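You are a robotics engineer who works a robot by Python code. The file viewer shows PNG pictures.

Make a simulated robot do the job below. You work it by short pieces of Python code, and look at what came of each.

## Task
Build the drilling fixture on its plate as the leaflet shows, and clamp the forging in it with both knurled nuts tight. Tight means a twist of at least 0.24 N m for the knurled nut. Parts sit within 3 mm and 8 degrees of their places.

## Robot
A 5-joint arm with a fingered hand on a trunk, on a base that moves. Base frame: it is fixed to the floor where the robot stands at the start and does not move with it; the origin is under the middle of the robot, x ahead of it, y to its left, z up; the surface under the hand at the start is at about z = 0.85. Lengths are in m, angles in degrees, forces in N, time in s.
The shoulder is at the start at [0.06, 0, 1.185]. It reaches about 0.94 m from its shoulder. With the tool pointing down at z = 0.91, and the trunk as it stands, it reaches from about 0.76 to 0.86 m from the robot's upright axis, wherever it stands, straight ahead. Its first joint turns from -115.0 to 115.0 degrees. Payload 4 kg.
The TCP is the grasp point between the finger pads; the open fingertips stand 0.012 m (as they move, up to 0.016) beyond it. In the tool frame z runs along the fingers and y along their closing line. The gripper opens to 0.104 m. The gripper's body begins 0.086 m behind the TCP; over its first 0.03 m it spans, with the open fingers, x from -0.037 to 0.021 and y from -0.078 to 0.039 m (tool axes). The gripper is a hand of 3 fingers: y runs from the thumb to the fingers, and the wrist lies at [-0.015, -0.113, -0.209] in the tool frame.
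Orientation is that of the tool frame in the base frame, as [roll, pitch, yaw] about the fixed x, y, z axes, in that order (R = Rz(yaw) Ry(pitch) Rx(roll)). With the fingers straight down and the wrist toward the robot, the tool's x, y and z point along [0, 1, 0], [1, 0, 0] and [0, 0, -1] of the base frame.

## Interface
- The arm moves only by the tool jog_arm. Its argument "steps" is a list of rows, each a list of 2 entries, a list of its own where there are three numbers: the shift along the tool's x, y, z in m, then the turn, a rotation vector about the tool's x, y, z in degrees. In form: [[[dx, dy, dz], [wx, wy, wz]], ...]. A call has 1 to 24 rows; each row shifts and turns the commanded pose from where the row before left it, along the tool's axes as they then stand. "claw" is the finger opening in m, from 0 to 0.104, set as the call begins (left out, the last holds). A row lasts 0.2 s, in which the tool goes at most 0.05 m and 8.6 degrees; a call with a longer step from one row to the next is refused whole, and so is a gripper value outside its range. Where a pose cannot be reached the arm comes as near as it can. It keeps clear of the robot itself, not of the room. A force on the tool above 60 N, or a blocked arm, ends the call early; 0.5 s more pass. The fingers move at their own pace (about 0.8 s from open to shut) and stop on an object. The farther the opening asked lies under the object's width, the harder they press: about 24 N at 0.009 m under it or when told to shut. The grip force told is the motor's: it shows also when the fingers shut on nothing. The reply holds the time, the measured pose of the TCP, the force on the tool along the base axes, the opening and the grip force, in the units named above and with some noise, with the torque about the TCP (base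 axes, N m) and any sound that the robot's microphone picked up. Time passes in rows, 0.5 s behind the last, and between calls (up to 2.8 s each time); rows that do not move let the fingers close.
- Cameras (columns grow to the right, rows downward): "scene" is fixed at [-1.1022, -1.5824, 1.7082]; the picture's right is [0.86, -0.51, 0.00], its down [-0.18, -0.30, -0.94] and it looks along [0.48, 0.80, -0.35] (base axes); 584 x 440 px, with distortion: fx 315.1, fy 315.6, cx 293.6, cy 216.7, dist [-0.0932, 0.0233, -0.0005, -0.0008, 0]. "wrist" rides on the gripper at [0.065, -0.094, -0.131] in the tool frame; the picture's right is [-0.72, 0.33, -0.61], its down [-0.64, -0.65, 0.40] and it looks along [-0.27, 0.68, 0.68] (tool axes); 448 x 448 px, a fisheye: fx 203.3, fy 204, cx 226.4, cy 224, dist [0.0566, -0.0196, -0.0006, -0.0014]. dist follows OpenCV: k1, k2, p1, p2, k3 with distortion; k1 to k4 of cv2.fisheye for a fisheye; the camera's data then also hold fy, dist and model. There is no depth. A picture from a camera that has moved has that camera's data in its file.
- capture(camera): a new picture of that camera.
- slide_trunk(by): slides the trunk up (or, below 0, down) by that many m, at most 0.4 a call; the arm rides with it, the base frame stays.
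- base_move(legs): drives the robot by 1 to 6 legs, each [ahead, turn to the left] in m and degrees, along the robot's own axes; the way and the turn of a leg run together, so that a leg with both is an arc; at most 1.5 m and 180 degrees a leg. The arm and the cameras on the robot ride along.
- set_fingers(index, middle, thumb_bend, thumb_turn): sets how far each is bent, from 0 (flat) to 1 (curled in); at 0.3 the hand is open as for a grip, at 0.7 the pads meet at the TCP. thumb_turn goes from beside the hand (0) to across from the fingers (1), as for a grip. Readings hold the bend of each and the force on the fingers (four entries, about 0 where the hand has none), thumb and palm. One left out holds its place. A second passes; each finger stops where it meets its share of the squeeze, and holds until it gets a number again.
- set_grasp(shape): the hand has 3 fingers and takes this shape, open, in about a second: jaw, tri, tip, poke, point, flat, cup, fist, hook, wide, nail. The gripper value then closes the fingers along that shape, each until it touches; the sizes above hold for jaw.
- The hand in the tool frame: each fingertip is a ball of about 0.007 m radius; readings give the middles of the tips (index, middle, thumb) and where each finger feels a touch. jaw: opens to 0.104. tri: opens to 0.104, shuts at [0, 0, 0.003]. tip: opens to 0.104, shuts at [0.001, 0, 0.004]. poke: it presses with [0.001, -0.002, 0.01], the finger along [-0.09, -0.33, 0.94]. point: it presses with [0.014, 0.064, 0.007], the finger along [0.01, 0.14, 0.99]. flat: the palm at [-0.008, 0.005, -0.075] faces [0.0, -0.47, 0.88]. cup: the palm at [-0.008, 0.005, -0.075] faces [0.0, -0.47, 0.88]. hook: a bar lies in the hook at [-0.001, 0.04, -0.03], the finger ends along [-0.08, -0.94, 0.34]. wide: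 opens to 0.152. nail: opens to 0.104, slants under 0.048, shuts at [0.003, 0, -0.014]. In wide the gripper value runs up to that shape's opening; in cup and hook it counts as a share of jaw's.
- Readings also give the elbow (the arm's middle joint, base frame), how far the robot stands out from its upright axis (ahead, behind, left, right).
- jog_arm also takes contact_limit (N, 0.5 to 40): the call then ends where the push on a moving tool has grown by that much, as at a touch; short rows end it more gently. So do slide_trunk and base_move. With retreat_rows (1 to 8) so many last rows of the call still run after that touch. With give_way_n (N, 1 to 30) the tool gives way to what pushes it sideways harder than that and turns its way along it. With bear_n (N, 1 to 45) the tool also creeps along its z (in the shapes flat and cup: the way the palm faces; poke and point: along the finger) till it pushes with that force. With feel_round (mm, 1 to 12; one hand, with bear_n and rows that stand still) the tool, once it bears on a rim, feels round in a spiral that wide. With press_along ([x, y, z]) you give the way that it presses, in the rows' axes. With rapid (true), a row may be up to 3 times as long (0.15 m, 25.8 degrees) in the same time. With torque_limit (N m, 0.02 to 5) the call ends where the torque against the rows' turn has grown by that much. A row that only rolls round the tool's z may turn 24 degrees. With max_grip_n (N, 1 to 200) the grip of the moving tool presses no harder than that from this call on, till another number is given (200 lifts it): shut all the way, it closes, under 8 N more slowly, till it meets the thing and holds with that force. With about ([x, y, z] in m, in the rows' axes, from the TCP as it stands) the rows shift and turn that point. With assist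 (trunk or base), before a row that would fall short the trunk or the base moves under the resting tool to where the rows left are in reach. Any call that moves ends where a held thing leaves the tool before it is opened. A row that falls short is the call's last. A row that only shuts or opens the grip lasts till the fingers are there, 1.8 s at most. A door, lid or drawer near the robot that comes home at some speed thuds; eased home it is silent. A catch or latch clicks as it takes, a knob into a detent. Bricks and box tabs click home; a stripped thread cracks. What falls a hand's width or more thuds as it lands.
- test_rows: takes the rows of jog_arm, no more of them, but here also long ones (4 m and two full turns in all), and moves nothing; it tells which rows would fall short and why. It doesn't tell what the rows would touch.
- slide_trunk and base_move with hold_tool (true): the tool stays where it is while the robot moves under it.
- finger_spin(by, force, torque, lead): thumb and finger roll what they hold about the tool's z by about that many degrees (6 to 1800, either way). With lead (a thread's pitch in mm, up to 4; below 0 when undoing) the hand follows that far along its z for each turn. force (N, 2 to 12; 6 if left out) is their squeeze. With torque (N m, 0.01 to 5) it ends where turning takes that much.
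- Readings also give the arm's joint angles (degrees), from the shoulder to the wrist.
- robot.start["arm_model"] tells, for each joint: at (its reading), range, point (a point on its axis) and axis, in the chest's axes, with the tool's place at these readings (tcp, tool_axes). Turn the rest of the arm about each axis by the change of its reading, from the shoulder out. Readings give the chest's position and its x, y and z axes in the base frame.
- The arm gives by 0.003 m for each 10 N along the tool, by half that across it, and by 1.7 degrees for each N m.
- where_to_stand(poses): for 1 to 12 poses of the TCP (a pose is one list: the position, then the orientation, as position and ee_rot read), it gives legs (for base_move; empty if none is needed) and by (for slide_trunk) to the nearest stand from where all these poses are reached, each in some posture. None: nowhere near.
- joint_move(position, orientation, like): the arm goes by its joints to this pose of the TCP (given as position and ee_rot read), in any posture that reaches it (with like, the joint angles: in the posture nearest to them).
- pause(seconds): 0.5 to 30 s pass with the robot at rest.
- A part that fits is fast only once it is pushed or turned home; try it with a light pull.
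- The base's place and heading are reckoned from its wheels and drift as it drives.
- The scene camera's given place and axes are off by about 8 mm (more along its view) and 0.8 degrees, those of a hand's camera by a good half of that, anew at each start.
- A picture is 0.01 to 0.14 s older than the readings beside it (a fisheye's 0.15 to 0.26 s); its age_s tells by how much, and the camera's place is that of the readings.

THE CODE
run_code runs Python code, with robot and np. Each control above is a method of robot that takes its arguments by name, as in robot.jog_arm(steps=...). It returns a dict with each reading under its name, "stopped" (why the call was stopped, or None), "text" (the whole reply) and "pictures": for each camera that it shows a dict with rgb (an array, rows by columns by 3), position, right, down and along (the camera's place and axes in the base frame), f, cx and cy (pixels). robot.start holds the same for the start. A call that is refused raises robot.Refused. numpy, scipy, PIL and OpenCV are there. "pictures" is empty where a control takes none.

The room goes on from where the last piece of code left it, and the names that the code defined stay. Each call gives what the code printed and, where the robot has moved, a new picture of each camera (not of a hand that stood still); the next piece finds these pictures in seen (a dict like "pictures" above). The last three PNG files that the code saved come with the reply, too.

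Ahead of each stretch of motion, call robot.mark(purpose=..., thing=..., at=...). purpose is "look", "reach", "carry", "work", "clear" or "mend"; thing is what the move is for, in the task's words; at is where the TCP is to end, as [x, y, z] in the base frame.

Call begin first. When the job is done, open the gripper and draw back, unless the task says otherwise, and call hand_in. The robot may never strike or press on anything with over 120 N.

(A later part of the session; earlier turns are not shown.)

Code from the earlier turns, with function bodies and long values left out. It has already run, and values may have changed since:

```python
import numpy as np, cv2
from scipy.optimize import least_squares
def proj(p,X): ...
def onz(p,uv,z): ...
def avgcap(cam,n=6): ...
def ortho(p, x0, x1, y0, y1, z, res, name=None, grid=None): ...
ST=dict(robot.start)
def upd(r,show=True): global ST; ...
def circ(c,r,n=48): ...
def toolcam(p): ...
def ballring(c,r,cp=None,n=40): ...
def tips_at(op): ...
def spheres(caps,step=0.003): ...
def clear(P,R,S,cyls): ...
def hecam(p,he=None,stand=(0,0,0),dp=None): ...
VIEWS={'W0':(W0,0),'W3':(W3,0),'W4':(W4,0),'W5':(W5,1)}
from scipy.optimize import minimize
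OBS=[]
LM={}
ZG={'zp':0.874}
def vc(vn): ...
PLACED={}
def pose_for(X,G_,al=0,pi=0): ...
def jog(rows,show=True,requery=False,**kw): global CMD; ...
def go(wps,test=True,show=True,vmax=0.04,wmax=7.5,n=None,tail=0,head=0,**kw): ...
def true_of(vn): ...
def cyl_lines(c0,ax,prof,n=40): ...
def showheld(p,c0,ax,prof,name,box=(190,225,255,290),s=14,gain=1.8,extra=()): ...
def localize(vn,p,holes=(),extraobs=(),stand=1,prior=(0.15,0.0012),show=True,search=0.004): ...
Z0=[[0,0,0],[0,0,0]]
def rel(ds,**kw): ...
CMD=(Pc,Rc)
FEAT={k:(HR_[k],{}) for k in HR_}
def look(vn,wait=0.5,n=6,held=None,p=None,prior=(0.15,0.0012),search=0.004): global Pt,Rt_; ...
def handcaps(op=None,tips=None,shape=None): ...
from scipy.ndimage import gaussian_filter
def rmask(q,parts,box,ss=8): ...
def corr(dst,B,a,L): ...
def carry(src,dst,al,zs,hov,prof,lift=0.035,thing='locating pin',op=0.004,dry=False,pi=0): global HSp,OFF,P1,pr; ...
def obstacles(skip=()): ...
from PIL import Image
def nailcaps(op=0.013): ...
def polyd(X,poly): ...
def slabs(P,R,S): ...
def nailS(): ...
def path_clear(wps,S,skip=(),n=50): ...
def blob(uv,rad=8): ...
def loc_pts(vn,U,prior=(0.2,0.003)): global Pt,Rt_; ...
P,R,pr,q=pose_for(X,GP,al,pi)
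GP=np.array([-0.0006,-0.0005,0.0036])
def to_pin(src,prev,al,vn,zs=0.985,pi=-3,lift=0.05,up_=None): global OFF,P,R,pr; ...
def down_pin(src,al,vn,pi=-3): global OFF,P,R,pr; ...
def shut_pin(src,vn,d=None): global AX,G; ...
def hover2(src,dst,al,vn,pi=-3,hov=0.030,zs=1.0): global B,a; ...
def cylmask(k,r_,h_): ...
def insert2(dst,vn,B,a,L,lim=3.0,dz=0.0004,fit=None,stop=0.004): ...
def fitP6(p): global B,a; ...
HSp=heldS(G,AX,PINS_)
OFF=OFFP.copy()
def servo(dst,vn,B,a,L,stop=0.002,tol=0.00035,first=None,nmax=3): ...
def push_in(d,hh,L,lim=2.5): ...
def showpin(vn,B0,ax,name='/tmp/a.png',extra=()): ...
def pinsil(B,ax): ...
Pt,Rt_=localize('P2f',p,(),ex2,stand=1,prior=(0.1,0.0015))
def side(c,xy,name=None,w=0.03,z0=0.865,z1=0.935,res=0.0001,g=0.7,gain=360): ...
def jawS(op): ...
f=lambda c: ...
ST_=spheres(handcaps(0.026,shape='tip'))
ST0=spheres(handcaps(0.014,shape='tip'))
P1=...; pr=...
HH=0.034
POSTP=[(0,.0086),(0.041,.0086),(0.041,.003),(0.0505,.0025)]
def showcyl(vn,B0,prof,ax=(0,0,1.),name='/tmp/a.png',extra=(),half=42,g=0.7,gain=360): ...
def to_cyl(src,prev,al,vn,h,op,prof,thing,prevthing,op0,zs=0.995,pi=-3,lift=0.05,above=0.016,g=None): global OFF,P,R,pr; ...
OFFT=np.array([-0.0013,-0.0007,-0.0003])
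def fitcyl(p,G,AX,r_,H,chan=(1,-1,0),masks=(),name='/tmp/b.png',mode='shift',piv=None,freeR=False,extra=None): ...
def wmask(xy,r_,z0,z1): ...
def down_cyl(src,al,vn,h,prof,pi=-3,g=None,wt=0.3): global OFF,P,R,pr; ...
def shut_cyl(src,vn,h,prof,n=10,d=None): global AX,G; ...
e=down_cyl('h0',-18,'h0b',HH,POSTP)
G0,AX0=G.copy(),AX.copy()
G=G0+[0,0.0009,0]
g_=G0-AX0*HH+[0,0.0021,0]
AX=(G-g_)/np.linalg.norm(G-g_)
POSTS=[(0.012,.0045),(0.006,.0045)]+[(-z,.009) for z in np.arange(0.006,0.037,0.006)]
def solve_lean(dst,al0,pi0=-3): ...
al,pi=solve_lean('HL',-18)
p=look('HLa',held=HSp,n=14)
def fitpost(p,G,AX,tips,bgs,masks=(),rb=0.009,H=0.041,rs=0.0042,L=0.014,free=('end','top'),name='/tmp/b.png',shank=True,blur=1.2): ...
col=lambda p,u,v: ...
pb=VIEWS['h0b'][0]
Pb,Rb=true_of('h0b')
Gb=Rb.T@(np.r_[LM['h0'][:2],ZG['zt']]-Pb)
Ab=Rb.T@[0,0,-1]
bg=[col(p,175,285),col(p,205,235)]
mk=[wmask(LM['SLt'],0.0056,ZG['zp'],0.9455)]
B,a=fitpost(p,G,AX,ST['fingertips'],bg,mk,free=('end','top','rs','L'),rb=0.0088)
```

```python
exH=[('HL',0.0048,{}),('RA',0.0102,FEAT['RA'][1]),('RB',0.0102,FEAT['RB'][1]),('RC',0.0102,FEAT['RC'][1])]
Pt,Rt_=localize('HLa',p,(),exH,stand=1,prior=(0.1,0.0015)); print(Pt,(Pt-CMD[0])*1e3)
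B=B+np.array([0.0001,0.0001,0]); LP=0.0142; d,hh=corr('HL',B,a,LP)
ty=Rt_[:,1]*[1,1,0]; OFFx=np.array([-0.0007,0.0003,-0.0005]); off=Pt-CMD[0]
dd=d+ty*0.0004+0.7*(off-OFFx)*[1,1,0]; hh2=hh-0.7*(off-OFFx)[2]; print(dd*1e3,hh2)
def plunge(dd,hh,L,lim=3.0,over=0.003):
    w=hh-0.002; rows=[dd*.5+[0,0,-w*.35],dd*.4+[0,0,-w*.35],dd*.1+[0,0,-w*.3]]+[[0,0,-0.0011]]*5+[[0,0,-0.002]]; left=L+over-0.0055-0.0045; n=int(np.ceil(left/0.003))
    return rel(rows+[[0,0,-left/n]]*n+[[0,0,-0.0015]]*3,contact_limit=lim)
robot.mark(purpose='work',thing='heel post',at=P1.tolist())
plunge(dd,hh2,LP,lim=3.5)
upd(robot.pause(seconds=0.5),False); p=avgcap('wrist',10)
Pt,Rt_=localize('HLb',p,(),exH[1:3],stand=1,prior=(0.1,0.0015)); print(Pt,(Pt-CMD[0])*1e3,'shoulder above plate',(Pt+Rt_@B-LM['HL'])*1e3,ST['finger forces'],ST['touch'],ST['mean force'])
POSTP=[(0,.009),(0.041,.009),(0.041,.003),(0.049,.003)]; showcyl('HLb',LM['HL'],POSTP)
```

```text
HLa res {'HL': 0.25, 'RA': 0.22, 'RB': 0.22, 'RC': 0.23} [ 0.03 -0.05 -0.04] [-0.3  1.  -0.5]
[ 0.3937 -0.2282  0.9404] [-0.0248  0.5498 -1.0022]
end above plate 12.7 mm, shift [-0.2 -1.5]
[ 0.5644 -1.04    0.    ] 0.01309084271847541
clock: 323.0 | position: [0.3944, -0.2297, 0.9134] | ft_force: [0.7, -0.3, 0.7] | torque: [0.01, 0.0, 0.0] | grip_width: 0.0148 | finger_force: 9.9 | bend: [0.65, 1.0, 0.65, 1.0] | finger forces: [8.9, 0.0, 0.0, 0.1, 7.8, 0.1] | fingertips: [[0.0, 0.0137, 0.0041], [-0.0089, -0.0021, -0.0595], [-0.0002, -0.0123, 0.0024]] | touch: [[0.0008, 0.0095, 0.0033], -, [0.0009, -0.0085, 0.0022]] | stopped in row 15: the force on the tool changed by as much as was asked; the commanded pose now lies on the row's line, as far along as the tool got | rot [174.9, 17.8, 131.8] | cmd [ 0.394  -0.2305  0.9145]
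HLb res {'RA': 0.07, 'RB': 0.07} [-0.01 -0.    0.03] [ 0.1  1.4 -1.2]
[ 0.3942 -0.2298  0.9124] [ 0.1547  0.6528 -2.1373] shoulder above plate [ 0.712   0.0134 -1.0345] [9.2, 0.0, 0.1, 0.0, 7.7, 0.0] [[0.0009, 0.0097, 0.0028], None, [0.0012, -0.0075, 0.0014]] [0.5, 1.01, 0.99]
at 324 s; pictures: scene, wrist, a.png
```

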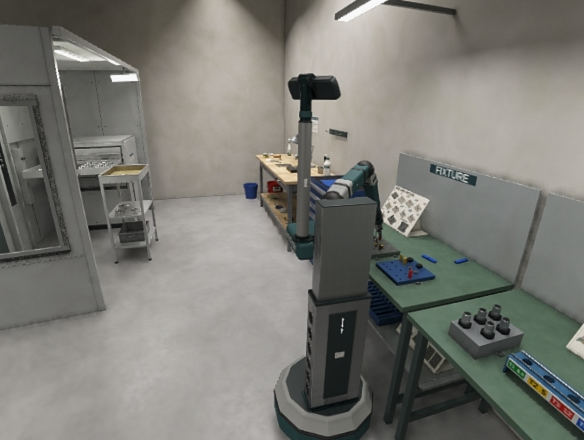

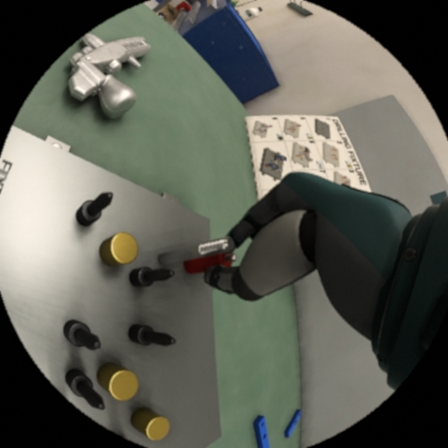

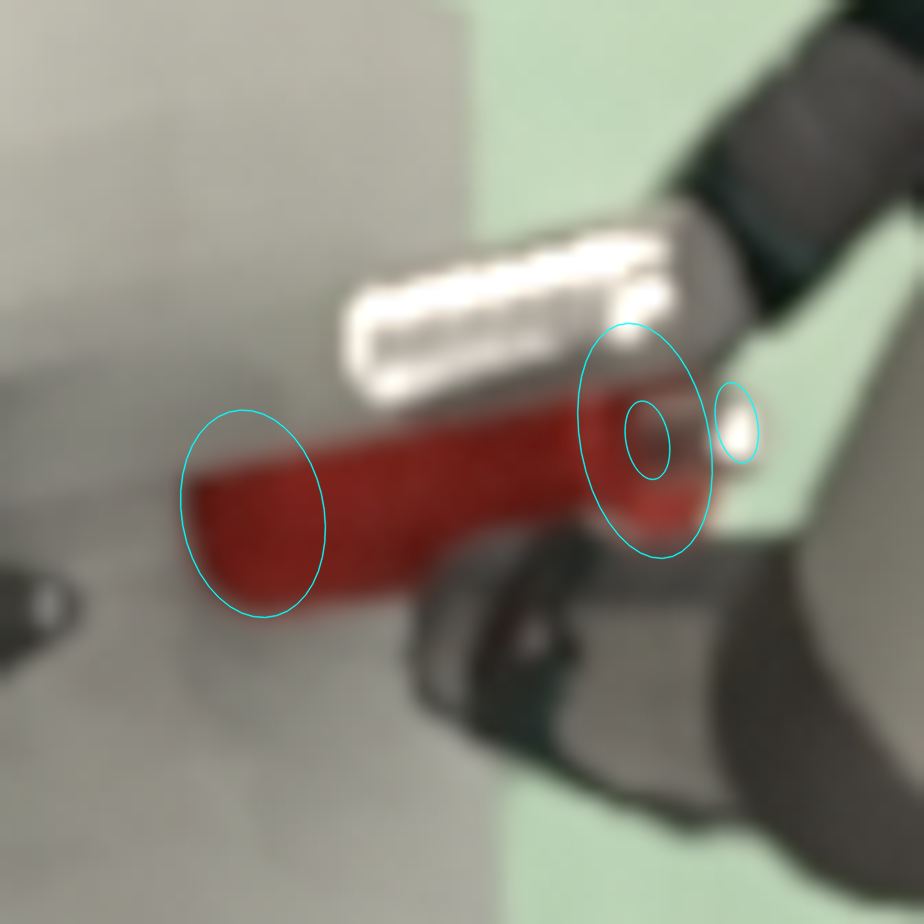

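```python
PLACED['HL']=(0.009,0.05); FEAT.pop('HL',None)
GH=np.array([-0.0004,0.0011,0.0036])
to_cyl('h1','HL',-12,'h1a',HH,0.028,POSTP,'heel post','heel post',0.026,g=GH,zs=1.0)
p=VIEWS['h1a'][0]; G=Rt_.T@(np.r_[LM['h1'][:2],ZG['zt']]-Pt); AX=Rt_.T@[0,0,-1]
B,a=fitpost(p,G,AX,ST['fingertips'],[col(p,180,250),np.array([1,.97,.95])],shank=False,free=('end',),rb=0.0093,H=0.040); print(Pt+Rt_@B-LM['h1'])
```

```text
sweep (np.float64(12.9), 'SLt', 0) [ 99.  52.   0. 130.   0. -43. -18.]
h1a res {'s0': 0.31, 's1': 0.16, 'w0': 0.34, 'w1': 0.28, 'tr1': 0.11, 'tr2': 0.11, 'tq0': 0.05, 'tq1': 0.11, 'tq2': 0.21, 'tq3': 0.22, 'tr0': 0.13, 'tq4': 0.16, 'tq5': 0.09, 'th0': 0.78} [-0.02 -0.05 -0.14] [ 0.2  0.3 -0.1]
true [ 0.1854 -0.6688  0.9255] OFF [-1.1 -1.1  0.4] F [0.1, 0.3, 0.2]
err [-0.2  0.4 -0.7]
post fit ('end',) [0.39 0.09] rms 7.57
[ 0.0002  0.0004 -0.0491]
at 330 s; pictures: scene, wrist, a.png, b.png
```

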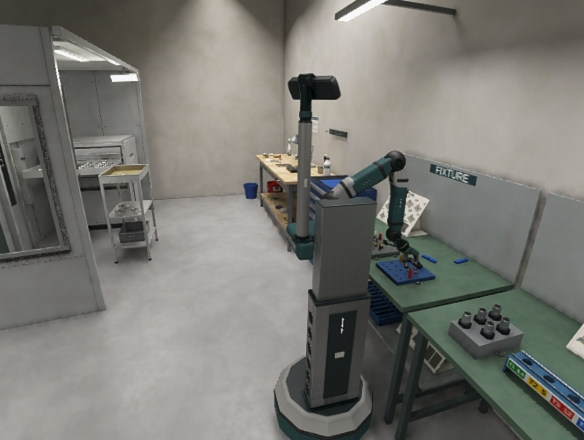

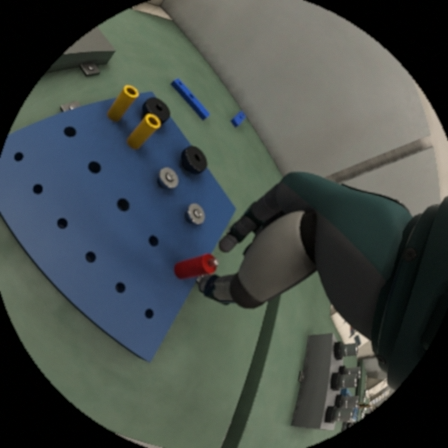

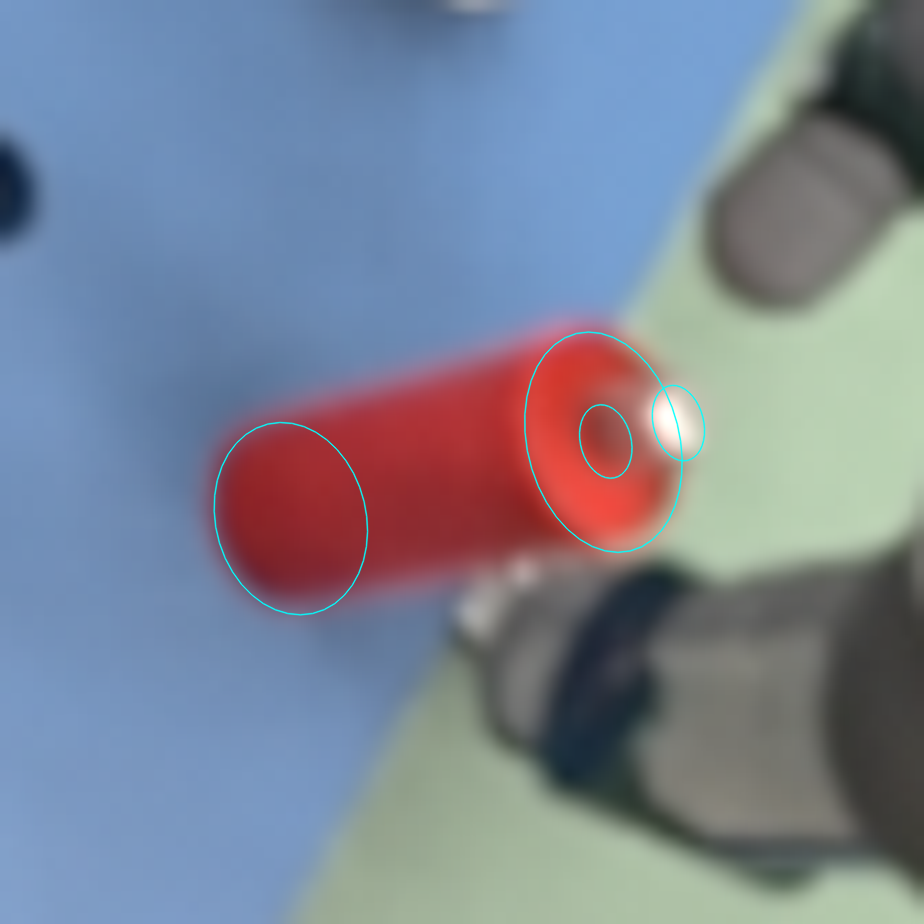

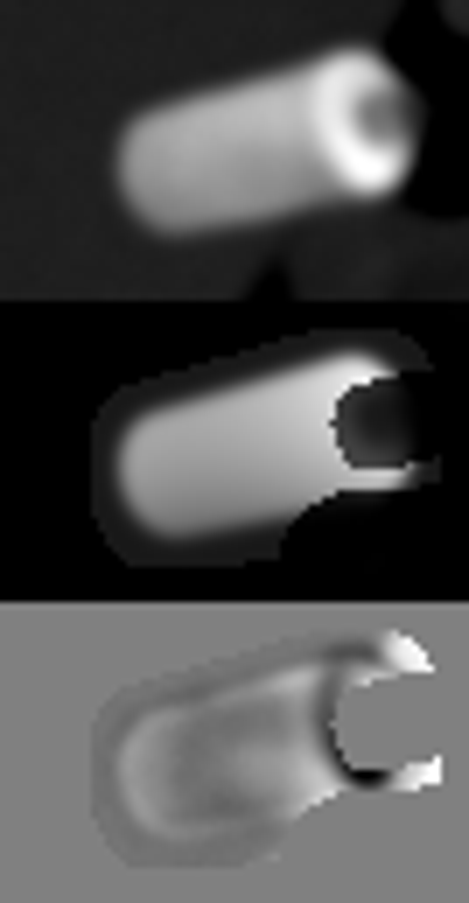

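```python
LM['h1'][:2]+=[0.0002,0.0005]
Y=np.array([onz(vc(o[0]),o[2],ZG['zt'])[0] for o in OBS if o[1]=='th0']); FEAT.pop('th0')
e=down_cyl('h1',-12,'h1b',HH,POSTP,g=GH)
if abs(e[0])<0.0009 and abs(e[1])<0.0012: shut_cyl('h1','h1c',HH,POSTP)
```

```text
h1b res {'s0': 0.35, 's1': 0.3, 'w0': 0.17, 'w1': 0.59, 'tr1': 0.19, 'tr2': 0.21, 'tq1': 0.03, 'tq2': 0.26, 'tq3': 0.26, 'tr0': 0.17, 'tq4': 0.08, 'tq5': 0.09} [ 0.01 -0.06 -0.09] [-0.9 -0.4  0.7]
true [ 0.1872 -0.6687  0.9087] OFF [ 0.4 -1.3 -0.2] F [-0.7, 0.0, 0.8]
grip point [ 0.  -0.8  3.3]
at 332 s; pictures: scene, wrist, a.png
```

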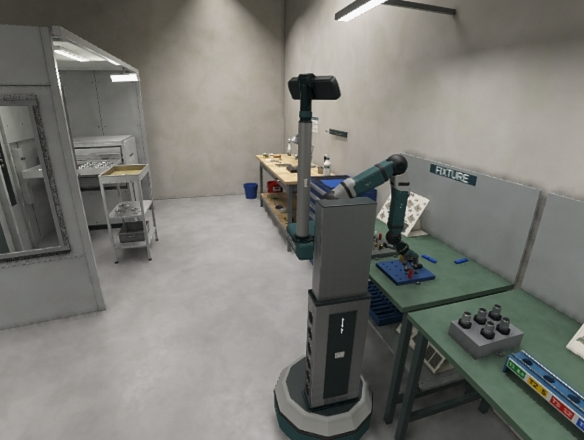

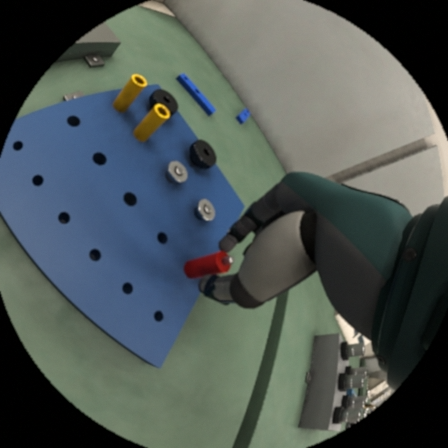

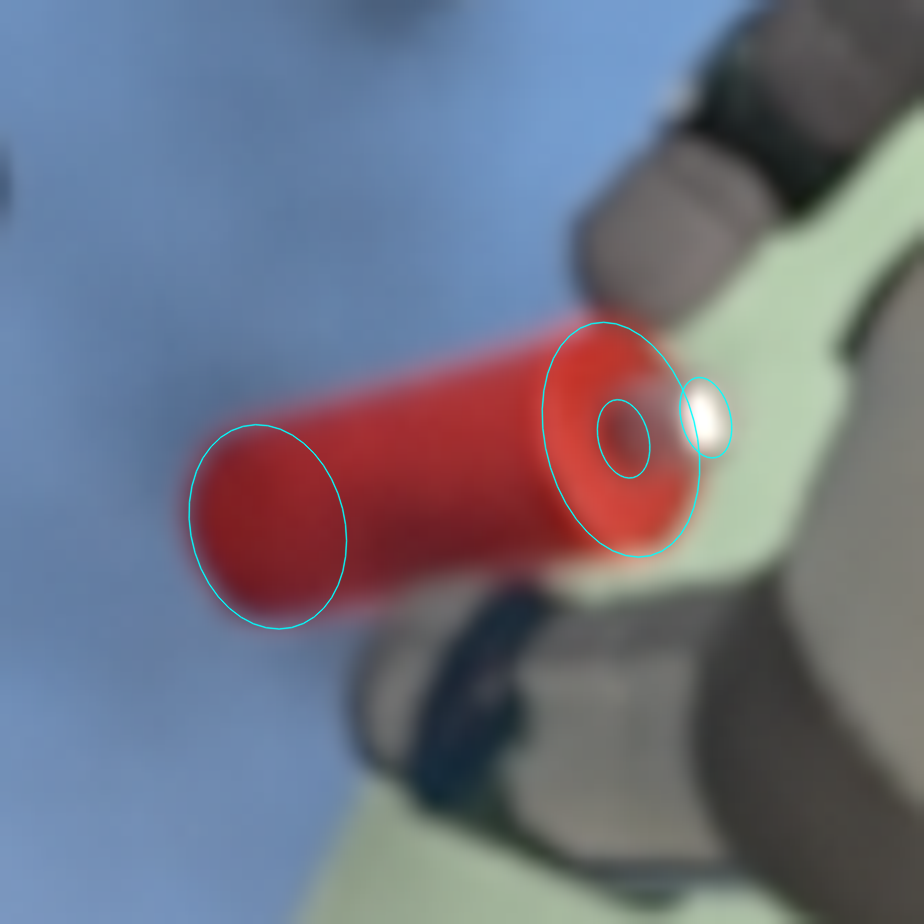

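```python
shut_cyl('h1','h1c',HH,POSTP,d=np.array([0.0004,-0.0013,0]))
p=VIEWS['h1c'][0]
B,a=fitpost(p,G,AX,ST['fingertips'],[col(p,180,250),np.array([1,.97,.95])],shank=False,free=('end','top'),rb=0.0093,H=0.040); print(B,a,Rt_@a)
```

```text
clock: 334.5 | position: [0.1858, -0.6666, 0.9099] | ft_force: [-0.3, -1.4, 1.1] | mean force: [0.6, -0.11, 0.18] | torque: [0.02, -0.01, 0.01] | grip_width: 0.0125 | finger_force: 10.0 | bend: [0.65, 0.99, 0.63, 1.0] | finger forces: [9.5, 0.1, 0.1, 0.0, 8.8, 0.1] | fingertips: [[0.0012, 0.0125, 0.0041], [-0.0082, -0.0032, -0.0555], [0.0002, -0.0158, 0.0039]] | touch: [[0.0006, 0.0066, 0.0037], -, [0.0011, -0.01, 0.003]] | rot [176.9, 11.9, 80.2] | cmd [ 0.1856 -0.6668  0.9088]
h1c res {'s0': 0.3, 's1': 0.27, 'w0': 0.19, 'w1': 0.35, 'tr1': 0.16, 'tr2': 0.07, 'tq1': 0.02, 'tq2': 0.29, 'tq3': 0.31, 'tr0': 0.14, 'tq4': 0.05, 'tq5': 0.23} [-0.01 -0.15 -0.05] [-1.   1.2 -0.8]
true [ 0.1848 -0.6672  0.9087] OFF [-0.8 -0.4 -0.1] F [-0.3, -1.4, 1.1]
[ 0.0061 -0.      0.0369] [ 0.2082 -0.0535  0.9766] grip point [-1.0106  1.7961  3.6607]
post fit ('end', 'top') [-0.26 -0.81 -1.08 -0.97] rms 2.85
[ 0.0058 -0.0008  0.0369] [ 0.2283 -0.0493  0.9723] [ 0.0075  0.0196 -0.9998]
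at 335 s; pictures: scene, wrist, b.png
```

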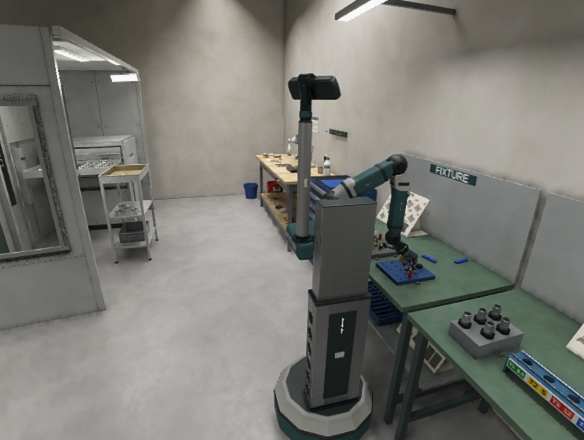

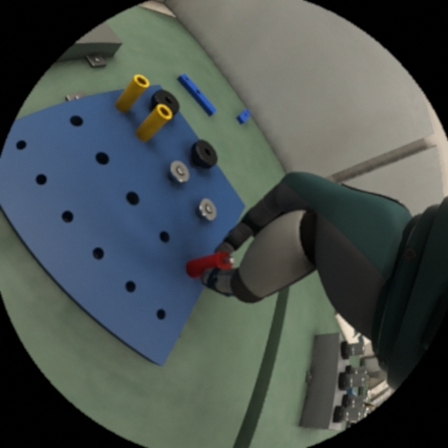

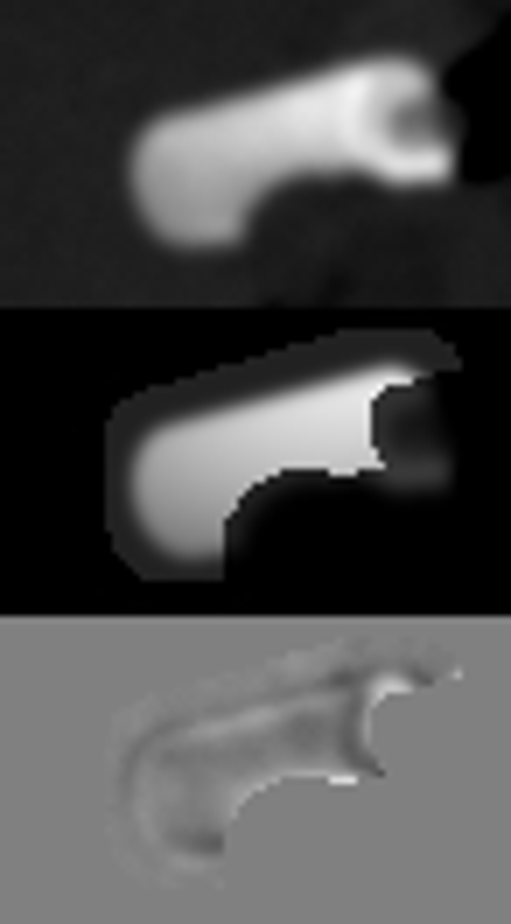

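```python
G=np.array([0.0058,-0.0010,0.0369]); g_=np.array([-0.0012,-0.0004,0.0037]); AX=(G-g_)/np.linalg.norm(G-g_)
al,pi=solve_lean('HR',-12); print(al,pi)
carry('h1','HR',al,0.995,0.029,POSTS,pi=pi,thing='heel post',op=0.014,lift=0.04)
p=look('HRa',held=HSp,n=14); print(ST['finger forces'],ST['touch'],ST['grip_width'])
showheld(p,G,-AX,[(-0.014,0.0046)]+POSTP,'/tmp/a.png',box=(160,220,250,310),s=11,gain=1.6,extra=[((circ(LM['HR'],0.0048)-Pt)@Rt_,(255,0,0))]); corr('HR',G,AX,0.014)
```

```text
-11.917533513414101 -1.0187824386838267
sweep (np.float64(18.1), 'SRt', 59)
clock: 338.2 | position: [0.2185, -0.3076, 0.9419] | ft_force: [-0.5, -0.3, -0.8] | torque: [-0.02, 0.01, 0.0] | grip_width: 0.0123 | finger_force: 9.3 | bend: [0.65, 1.0, 0.63, 1.0] | finger forces: [9.1, 0.0, 0.0, 0.0, 9.0, 0.0] | fingertips: [[0.0014, 0.0106, 0.0037], [-0.0078, -0.0027, -0.0577], [0.0002, -0.0158, 0.0039]] | touch: [[-0.0001, 0.0072, 0.0036], -, [0.0017, -0.0104, 0.0031]] | rot [179.0, 11.8, 126.7] | cmd [ 0.2176 -0.3091  0.9431]
HRa res {'HR': 0.14, 's0': 0.22, 's1': 0.36, 'w0': 0.03, 'tr1': 0.01, 'RA': 0.14, 'tq0': 0.2, 'tr0': 0.04} [ 0.17 -0.06  0.02] [-1.8 -0.7  0.6]
true [ 0.2182 -0.3094  0.9422] OFF [ 0.6 -0.3 -0.9] F [0.6, 0.1, -1.7]
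[9.1, 0.0, 0.0, 0.0, 9.0, 0.0] [[0.0, 0.0076, 0.0044], None, [0.0011, -0.0104, 0.0029]] 0.0123
end above plate 14.1 mm, shift [-0.9  0.5]
at 339 s; pictures: scene, wrist, a.png
```

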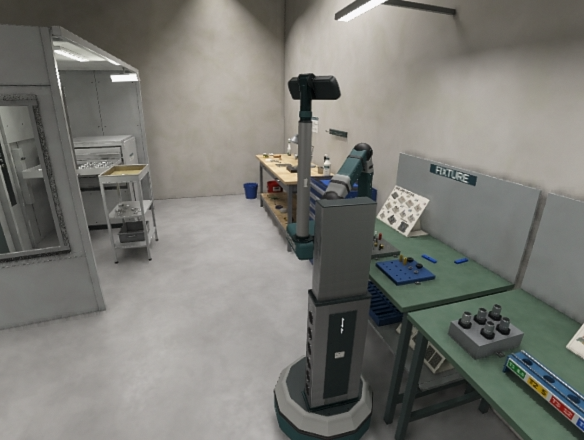

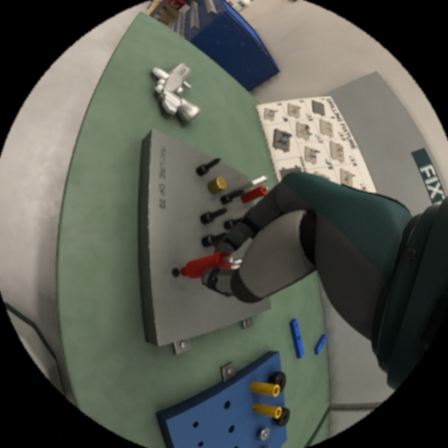

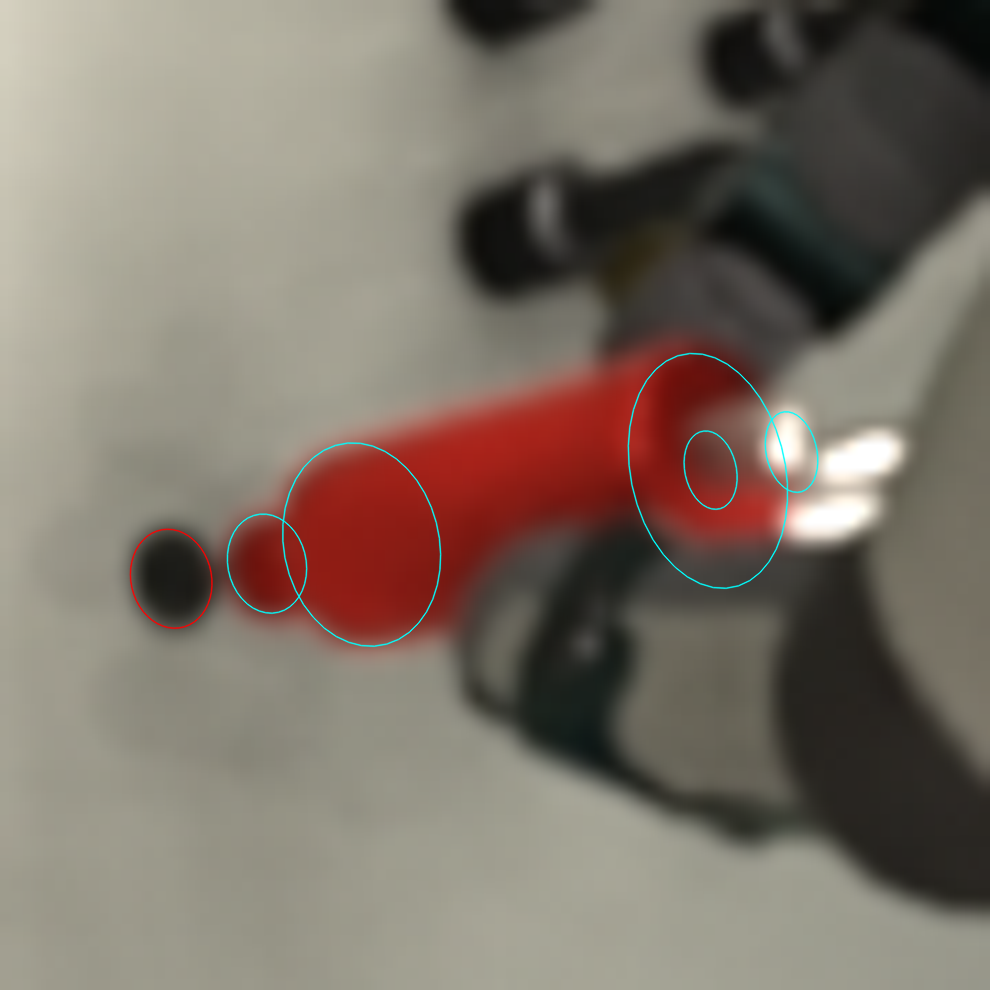

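```python
bg=[col(p,180,295),np.array([1,1.25,.95])]
B,a=fitpost(p,G,AX,ST['fingertips'],bg,free=('end','top','rs','L'),rb=0.0093,H=0.040,rs=0.0048); print(B,a,Rt_@a); corr('HR',B,a,0.0142)
B,a=fitpost(p,G,AX,ST['fingertips'],bg,free=('end','top','rb','rs'),rb=0.0093,H=0.040,rs=0.0048,L=0.0142); print(B,a,Rt_@a); corr('HR',B,a,0.0142)
```

```text
post fit ('end', 'top', 'rs', 'L') [-0.01 -0.57 -0.78  1.34  0.04 -0.77] rms 3.84
[ 0.0058 -0.0016  0.0369] [ 0.2246 -0.0655  0.9722] [-0.0515 -0.012  -0.9986]
end above plate 13.9 mm, shift [0.3 1. ]
post fit ('end', 'top', 'rb', 'rs') [ 0.06 -0.55 -0.34  1.27 -0.34 -0.33] rms 3.81
[ 0.0059 -0.0015  0.0369] [ 0.2155 -0.063   0.9745] [-0.0439 -0.0179 -0.9989]
end above plate 13.9 mm, shift [0.2 1. ]
at 339 s; pictures: b.png
```

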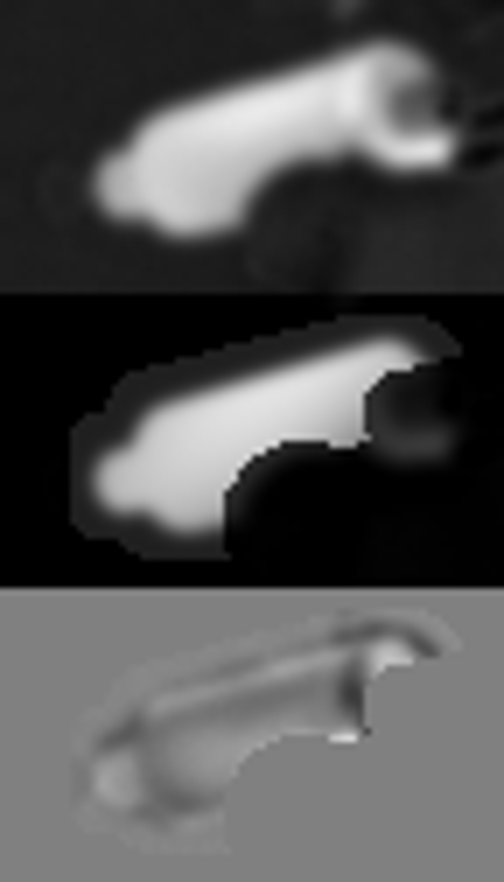

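```python
d,hh=corr('HR',B,a,LP); d=d+[-0.0002,0,0]
ty=Rt_[:,1]*[1,1,0]; OFFx=np.array([-0.0004,0.0004,-0.0005]); off=Pt-CMD[0]
dd=d+ty*0.0004+0.7*(off-OFFx)*[1,1,0]; hh2=hh-0.7*(off-OFFx)[2]; print(dd*1e3,hh2)
robot.mark(purpose='work',thing='heel post',at=P1.tolist())
plunge(dd,hh2,LP,lim=3.5)
FEAT.pop('HR',None); p=look('HRb',held=HSp,n=10); print('shoulder above plate',(Pt+Rt_@B-LM['HR'])*1e3,ST['finger forces'],ST['touch'],ST['mean force'])
showcyl('HRb',LM['HR'],POSTP)
```

```text
end above plate 13.9 mm, shift [0.2 1. ]
[1.0686 0.7439 0.    ] 0.014193774212531768
clock: 342.4 | position: [0.2182, -0.3086, 0.9128] | ft_force: [0.2, -0.5, 0.6] | torque: [0.0, -0.04, 0.0] | grip_width: 0.0136 | finger_force: 10.2 | bend: [0.66, 1.0, 0.62, 1.0] | finger forces: [9.6, 0.1, 0.1, 0.0, 9.7, 0.0] | fingertips: [[0.0014, 0.0106, 0.0037], [-0.0078, -0.0027, -0.0577], [0.0009, -0.016, 0.0018]] | touch: [[-0.0002, 0.0068, 0.0042], -, [0.0011, -0.0113, 0.0024]] | stopped in row 15: the force on the tool changed by as much as was asked; the commanded pose now lies on the row's line, as far along as the tool got | rot [178.9, 11.8, 126.6] | cmd [ 0.2192 -0.3082  0.9139]
HRb res {'tr1': 0.09, 'RA': 0.06, 'tq0': 0.17, 'tr0': 0.09} [ 0.04  0.01 -0.05] [-0.5 -1.6 -0.9]
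true [ 0.2185 -0.3084  0.9139] OFF [-0.8 -0.2  0. ] F [0.5, -1.3, 0.0]
shoulder above plate [ 0.6563  0.26   -0.2313] [9.6, 0.1, 0.0, 0.1, 9.7, 0.1] [[-0.0001, 0.0062, 0.0038], None, [0.0017, -0.0117, 0.0021]] [0.25, -0.93, -0.17]
at 343 s; pictures: scene, wrist, a.png
```

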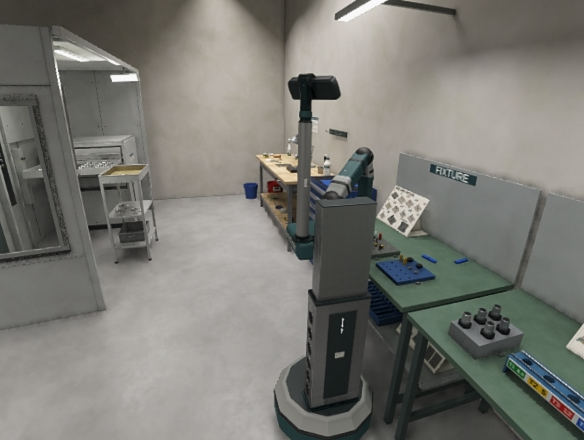

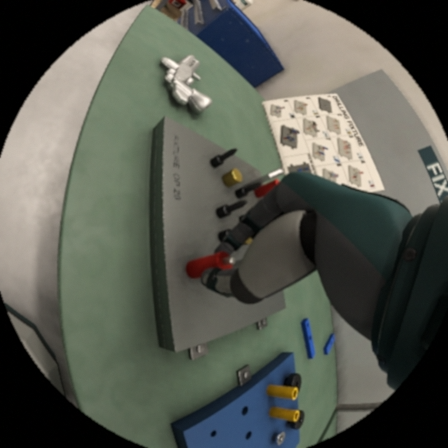

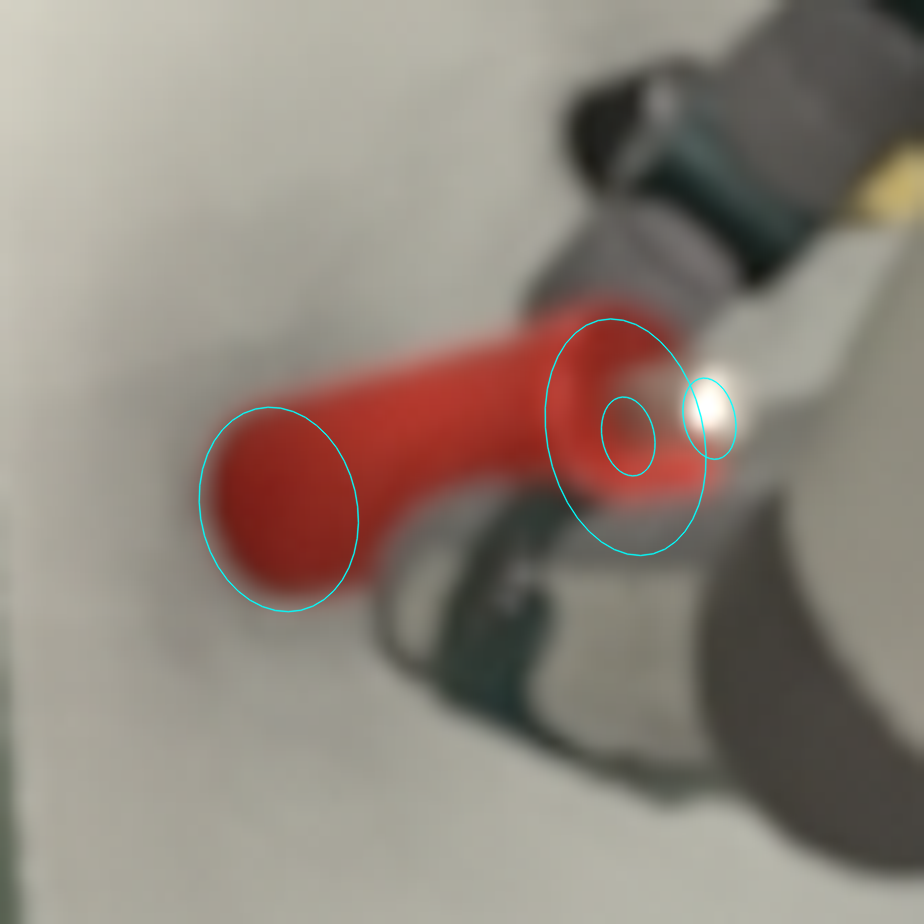

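```python
PLACED['HR']=(0.009,0.05)
ims=[]
for k,vs in(('SRt',['L8','L12','L13','P5f','P6a','P6e']),('SLt',['L8','L11','L13','P5f','P6a','HLa'])):
    row=[]
    for vn in vs:
        c=vc(vn); q=dict(c); q['rgbf']=np.clip(c['rgbf']*1.15,0,255); X=LM[k]; im=ortho(q,X[0]-0.011,X[0]+0.011,X[1]-0.011,X[1]+0.011,X[2],0.0001); cv2.circle(im,(110,110),50,(255,0,255),1); row.append(im)
    ims.append(np.concatenate(row,1)); row=[]
    for vn in vs:
        c=vc(vn); q=dict(c); q['rgbf']=np.clip(c['rgbf']*1.5,0,255); X=LM[k]; im=ortho(q,X[0]-0.011,X[0]+0.011,X[1]-0.011,X[1]+0.011,ZG['zp'],0.0001); cv2.circle(im,(110,110),50,(255,0,255),1); row.append(im)
    ims.append(np.concatenate(row,1))
Image.fromarray(np.concatenate(ims,0)).save('/tmp/a.png')
c=vc('L18'); Image.fromarray(np.concatenate([side(c,LM[k][:2],w=0.02,z0=0.87,z1=0.955,gain=250) for k in('SRt','SLt')]+[side(vc('L20'),LM['SRt'][:2],w=0.02,z0=0.87,z1=0.955,gain=250)],1)).save('/tmp/b.png')
for dst,srck in(('SLt','s0'),('SRt','s1')):
    for al in(-30,-20,-10,0,10,15,20,25,30):
        P1,R1,pr,q=pose_for(np.r_[LM[dst][:2],ZG['zp']+HH],GH,al,-3); P2_,R2,_,q2_=pose_for(np.r_[LM[srck][:2],ZG['zt']+HH],GH,al,-3); So=spheres(handcaps(0.024))
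        print(dst,al,'others',[f(clear(P1+[0,0,z],R1,So,obstacles([dst]))) for z in(0,.008,.016)],'stud',[f(clear(P1+[0,0,z],R1,ST0,{'stud':(*LM[dst][:2],0.005,0.9455)}))[0] for z in(0,.008,.016)],'tray',f(clear(P2_,R2,ST_,obstacles([srck]+(['s0'] if srck=='s1' else [])))))
```

```text
SLt -30 others [(np.float64(-2.0), 'P2'), (np.float64(2.1), 'P2'), (np.float64(7.0), 'P2')] stud [np.float64(-7.4), np.float64(-5.5), np.float64(0.7)] tray (np.float64(14.5), 's1')
SLt -20 others [(np.float64(-3.8), 'P2'), (np.float64(0.2), 'P2'), (np.float64(4.6), 'P2')] stud [np.float64(-12.3), np.float64(-5.3), np.float64(0.7)] tray (np.float64(18.1), 's1')
SLt -10 others [(np.float64(-5.8), 'P2'), (np.float64(-2.1), 'P2'), (np.float64(2.8), 'P2')] stud [np.float64(-9.0), np.float64(-5.4), np.float64(0.7)] tray (np.float64(21.7), 'n0')
SLt 0 others [(np.float64(-5.9), 'P2'), (np.float64(-2.7), 'P2'), (np.float64(2.3), 'P2')] stud [np.float64(-4.0), np.float64(-3.6), np.float64(0.7)] tray (np.float64(18.9), 'n0')
SLt 10 others [(np.float64(-4.2), 'P2'), (np.float64(-1.1), 'P2'), (np.float64(3.2), 'HL')] stud [np.float64(0.7), np.float64(0.7), np.float64(0.7)] tray (np.float64(17.1), 'n0')
SLt 15 others [(np.float64(-6.6), 'HL'), (np.float64(-2.2), 'HL'), (np.float64(1.6), 'HL')] stud [np.float64(0.7), np.float64(0.7), np.float64(0.7)] tray (np.float64(16.6), 'n0')
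SLt 20 others [(np.float64(-9.9), 'HL'), (np.float64(-4.0), 'HL'), (np.float64(0.5), 'HL')] stud [np.float64(0.7), np.float64(0.7), np.float64(0.7)] tray (np.float64(13.9), 's1')
SLt 25 others [(np.float64(-11.7), 'HL'), (np.float64(-4.9), 'HL'), (np.float64(-0.2), 'HL')] stud [np.float64(0.7), np.float64(0.7), np.float64(0.7)] tray (np.float64(11.1), 's1')
SLt 30 others [(np.float64(-11.3), 'HL'), (np.float64(-5.1), 'HL'), (np.float64(-0.5), 'HL')] stud [np.float64(0.7), np.float64(0.7), np.float64(0.7)] tray (np.float64(8.0), 's1')
SRt -30 others [(np.float64(2.3), 'P5'), (np.float64(7.0), 'P5'), (np.float64(11.7), 'P5')] stud [np.float64(-7.4), np.float64(-5.5), np.float64(0.7)] tray (np.float64(18.8), 'n0')
SRt -20 others [(np.float64(-0.1), 'P5'), (np.float64(6.5), 'P5'), (np.float64(9.3), 'HR')] stud [np.float64(-12.3), np.float64(-5.3), np.float64(0.7)] tray (np.float64(18.1), 'n0')
SRt -10 others [(np.float64(2.0), 'HR'), (np.float64(3.9), 'HR'), (np.float64(5.7), 'HR')] stud [np.float64(-9.0), np.float64(-5.4), np.float64(0.7)] tray (np.float64(17.9), 'n0')
SRt 0 others [(np.float64(-1.0), 'HR'), (np.float64(-0.1), 'HR'), (np.float64(1.6), 'HR')] stud [np.float64(-4.0), np.float64(-3.6), np.float64(0.7)] tray (np.float64(18.9), 'n0')
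SRt 10 others [(np.float64(-4.6), 'HR'), (np.float64(-3.7), 'HR'), (np.float64(-1.6), 'HR')] stud [np.float64(0.7), np.float64(0.7), np.float64(0.7)] tray (np.float64(20.9), 'n0')
SRt 15 others [(np.float64(-6.1), 'HR'), (np.float64(-5.0), 'HR'), (np.float64(-2.6), 'HR')] stud [np.float64(0.7), np.float64(0.7), np.float64(0.7)] tray (np.float64(22.1), 'n0')
SRt 20 others [(np.float64(-7.4), 'HR'), (np.float64(-6.0), 'HR'), (np.float64(-3.2), 'HR')] stud [np.float64(0.7), np.float64(0.7), np.float64(0.7)] tray (np.float64(23.4), 'n0')
SRt 25 others [(np.float64(-8.5), 'HR'), (np.float64(-6.7), 'HR'), (np.float64(-3.5), 'HR')] stud [np.float64(0.7), np.float64(0.7), np.float64(0.7)] tray (np.float64(24.7), 'n0')
SRt 30 others [(np.float64(-9.4), 'HR'), (np.float64(-7.0), 'HR'), (np.float64(-3.6), 'HR')] stud [np.float64(0.7), np.float64(0.7), np.float64(0.7)] tray (np.float64(26.0), 'n0')
at 343 s; pictures: a.png, b.png
```

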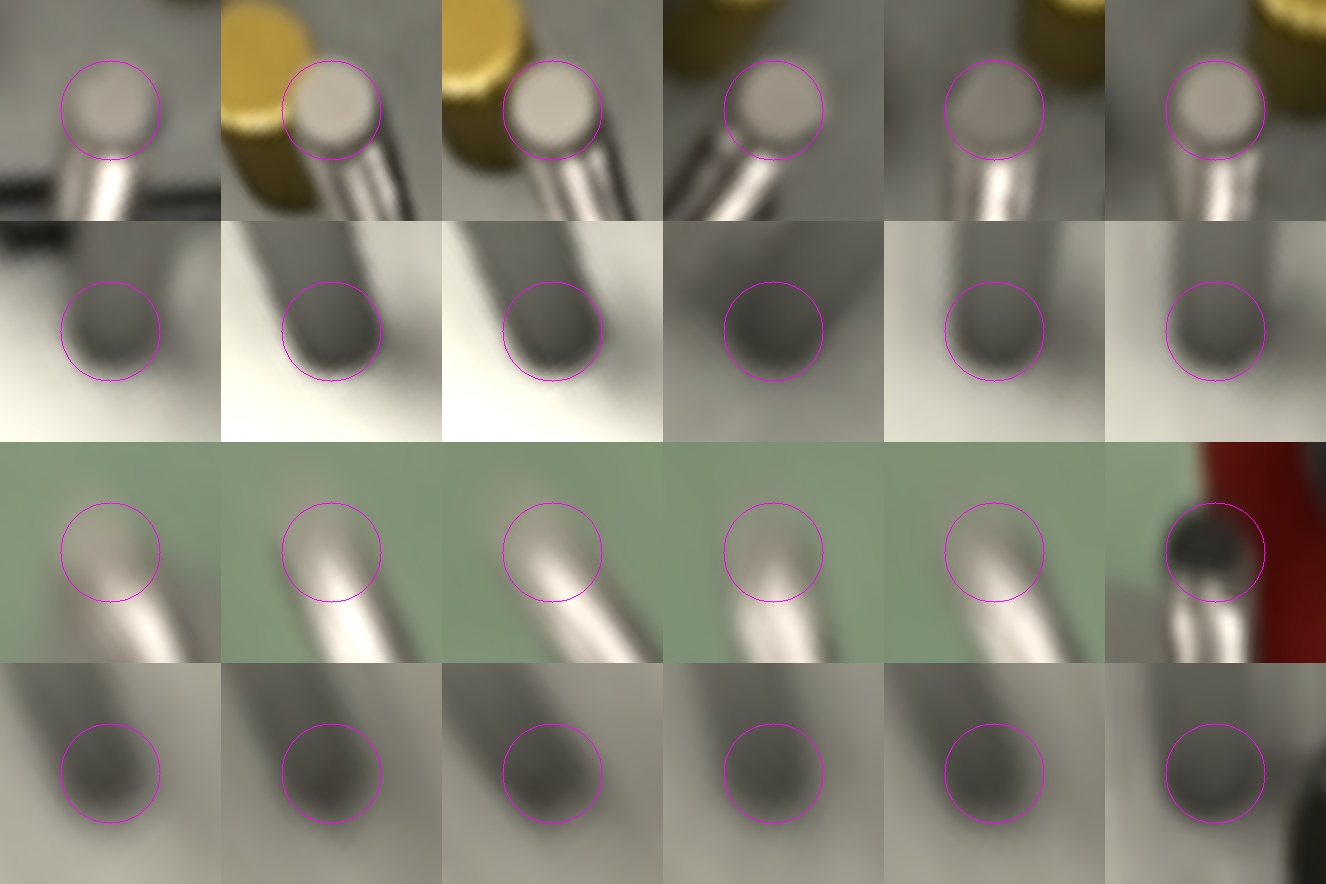

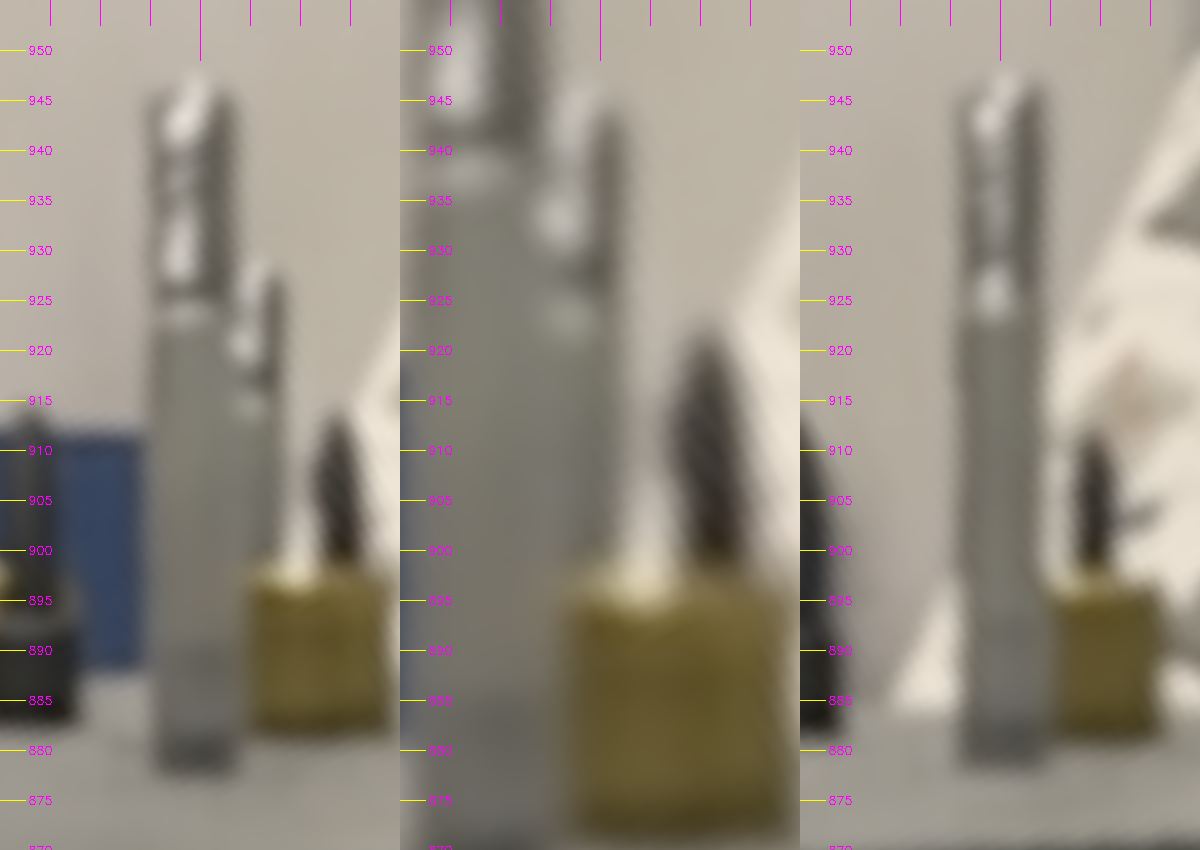

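```python
LM['SRt']=np.array([0.2511,-0.3186,0.9455]); LM['SLt']=np.array([0.3627,-0.2199,0.9455]); ZG['zS']=0.9455
SLVP=[(0,.0083),(0.0405,.0083),(0.0405,.005)]; GH=np.array([-0.0004,0.0002,0.0036])
to_cyl('s0','HR',-20,'s0a',HH,0.028,SLVP,'sleeve','heel post',0.025,g=GH,zs=0.99)
```

```text
sweep (np.float64(10.4), 'SRt', 0) [ 77.  54.   0. 120.   0. -38. -29.]
s0a res {'s1': 0.67, 'w0': 0.29, 'w1': 0.27, 'tr1': 0.15, 'tr2': 0.11, 'RB': 0.14, 'tq0': 0.23, 'tq1': 0.33, 'tq2': 0.63, 'tr0': 0.22} [-0.08  0.02  0.07] [-0.9 -0.4 -0.2]
true [ 0.2849 -0.5116  0.9255] OFF [-0.5  0.3  0.5] F [-0.2, -1.5, -0.2]
err [-0.8 -1.  -0.8]
at 348 s; pictures: scene, wrist, a.png
```

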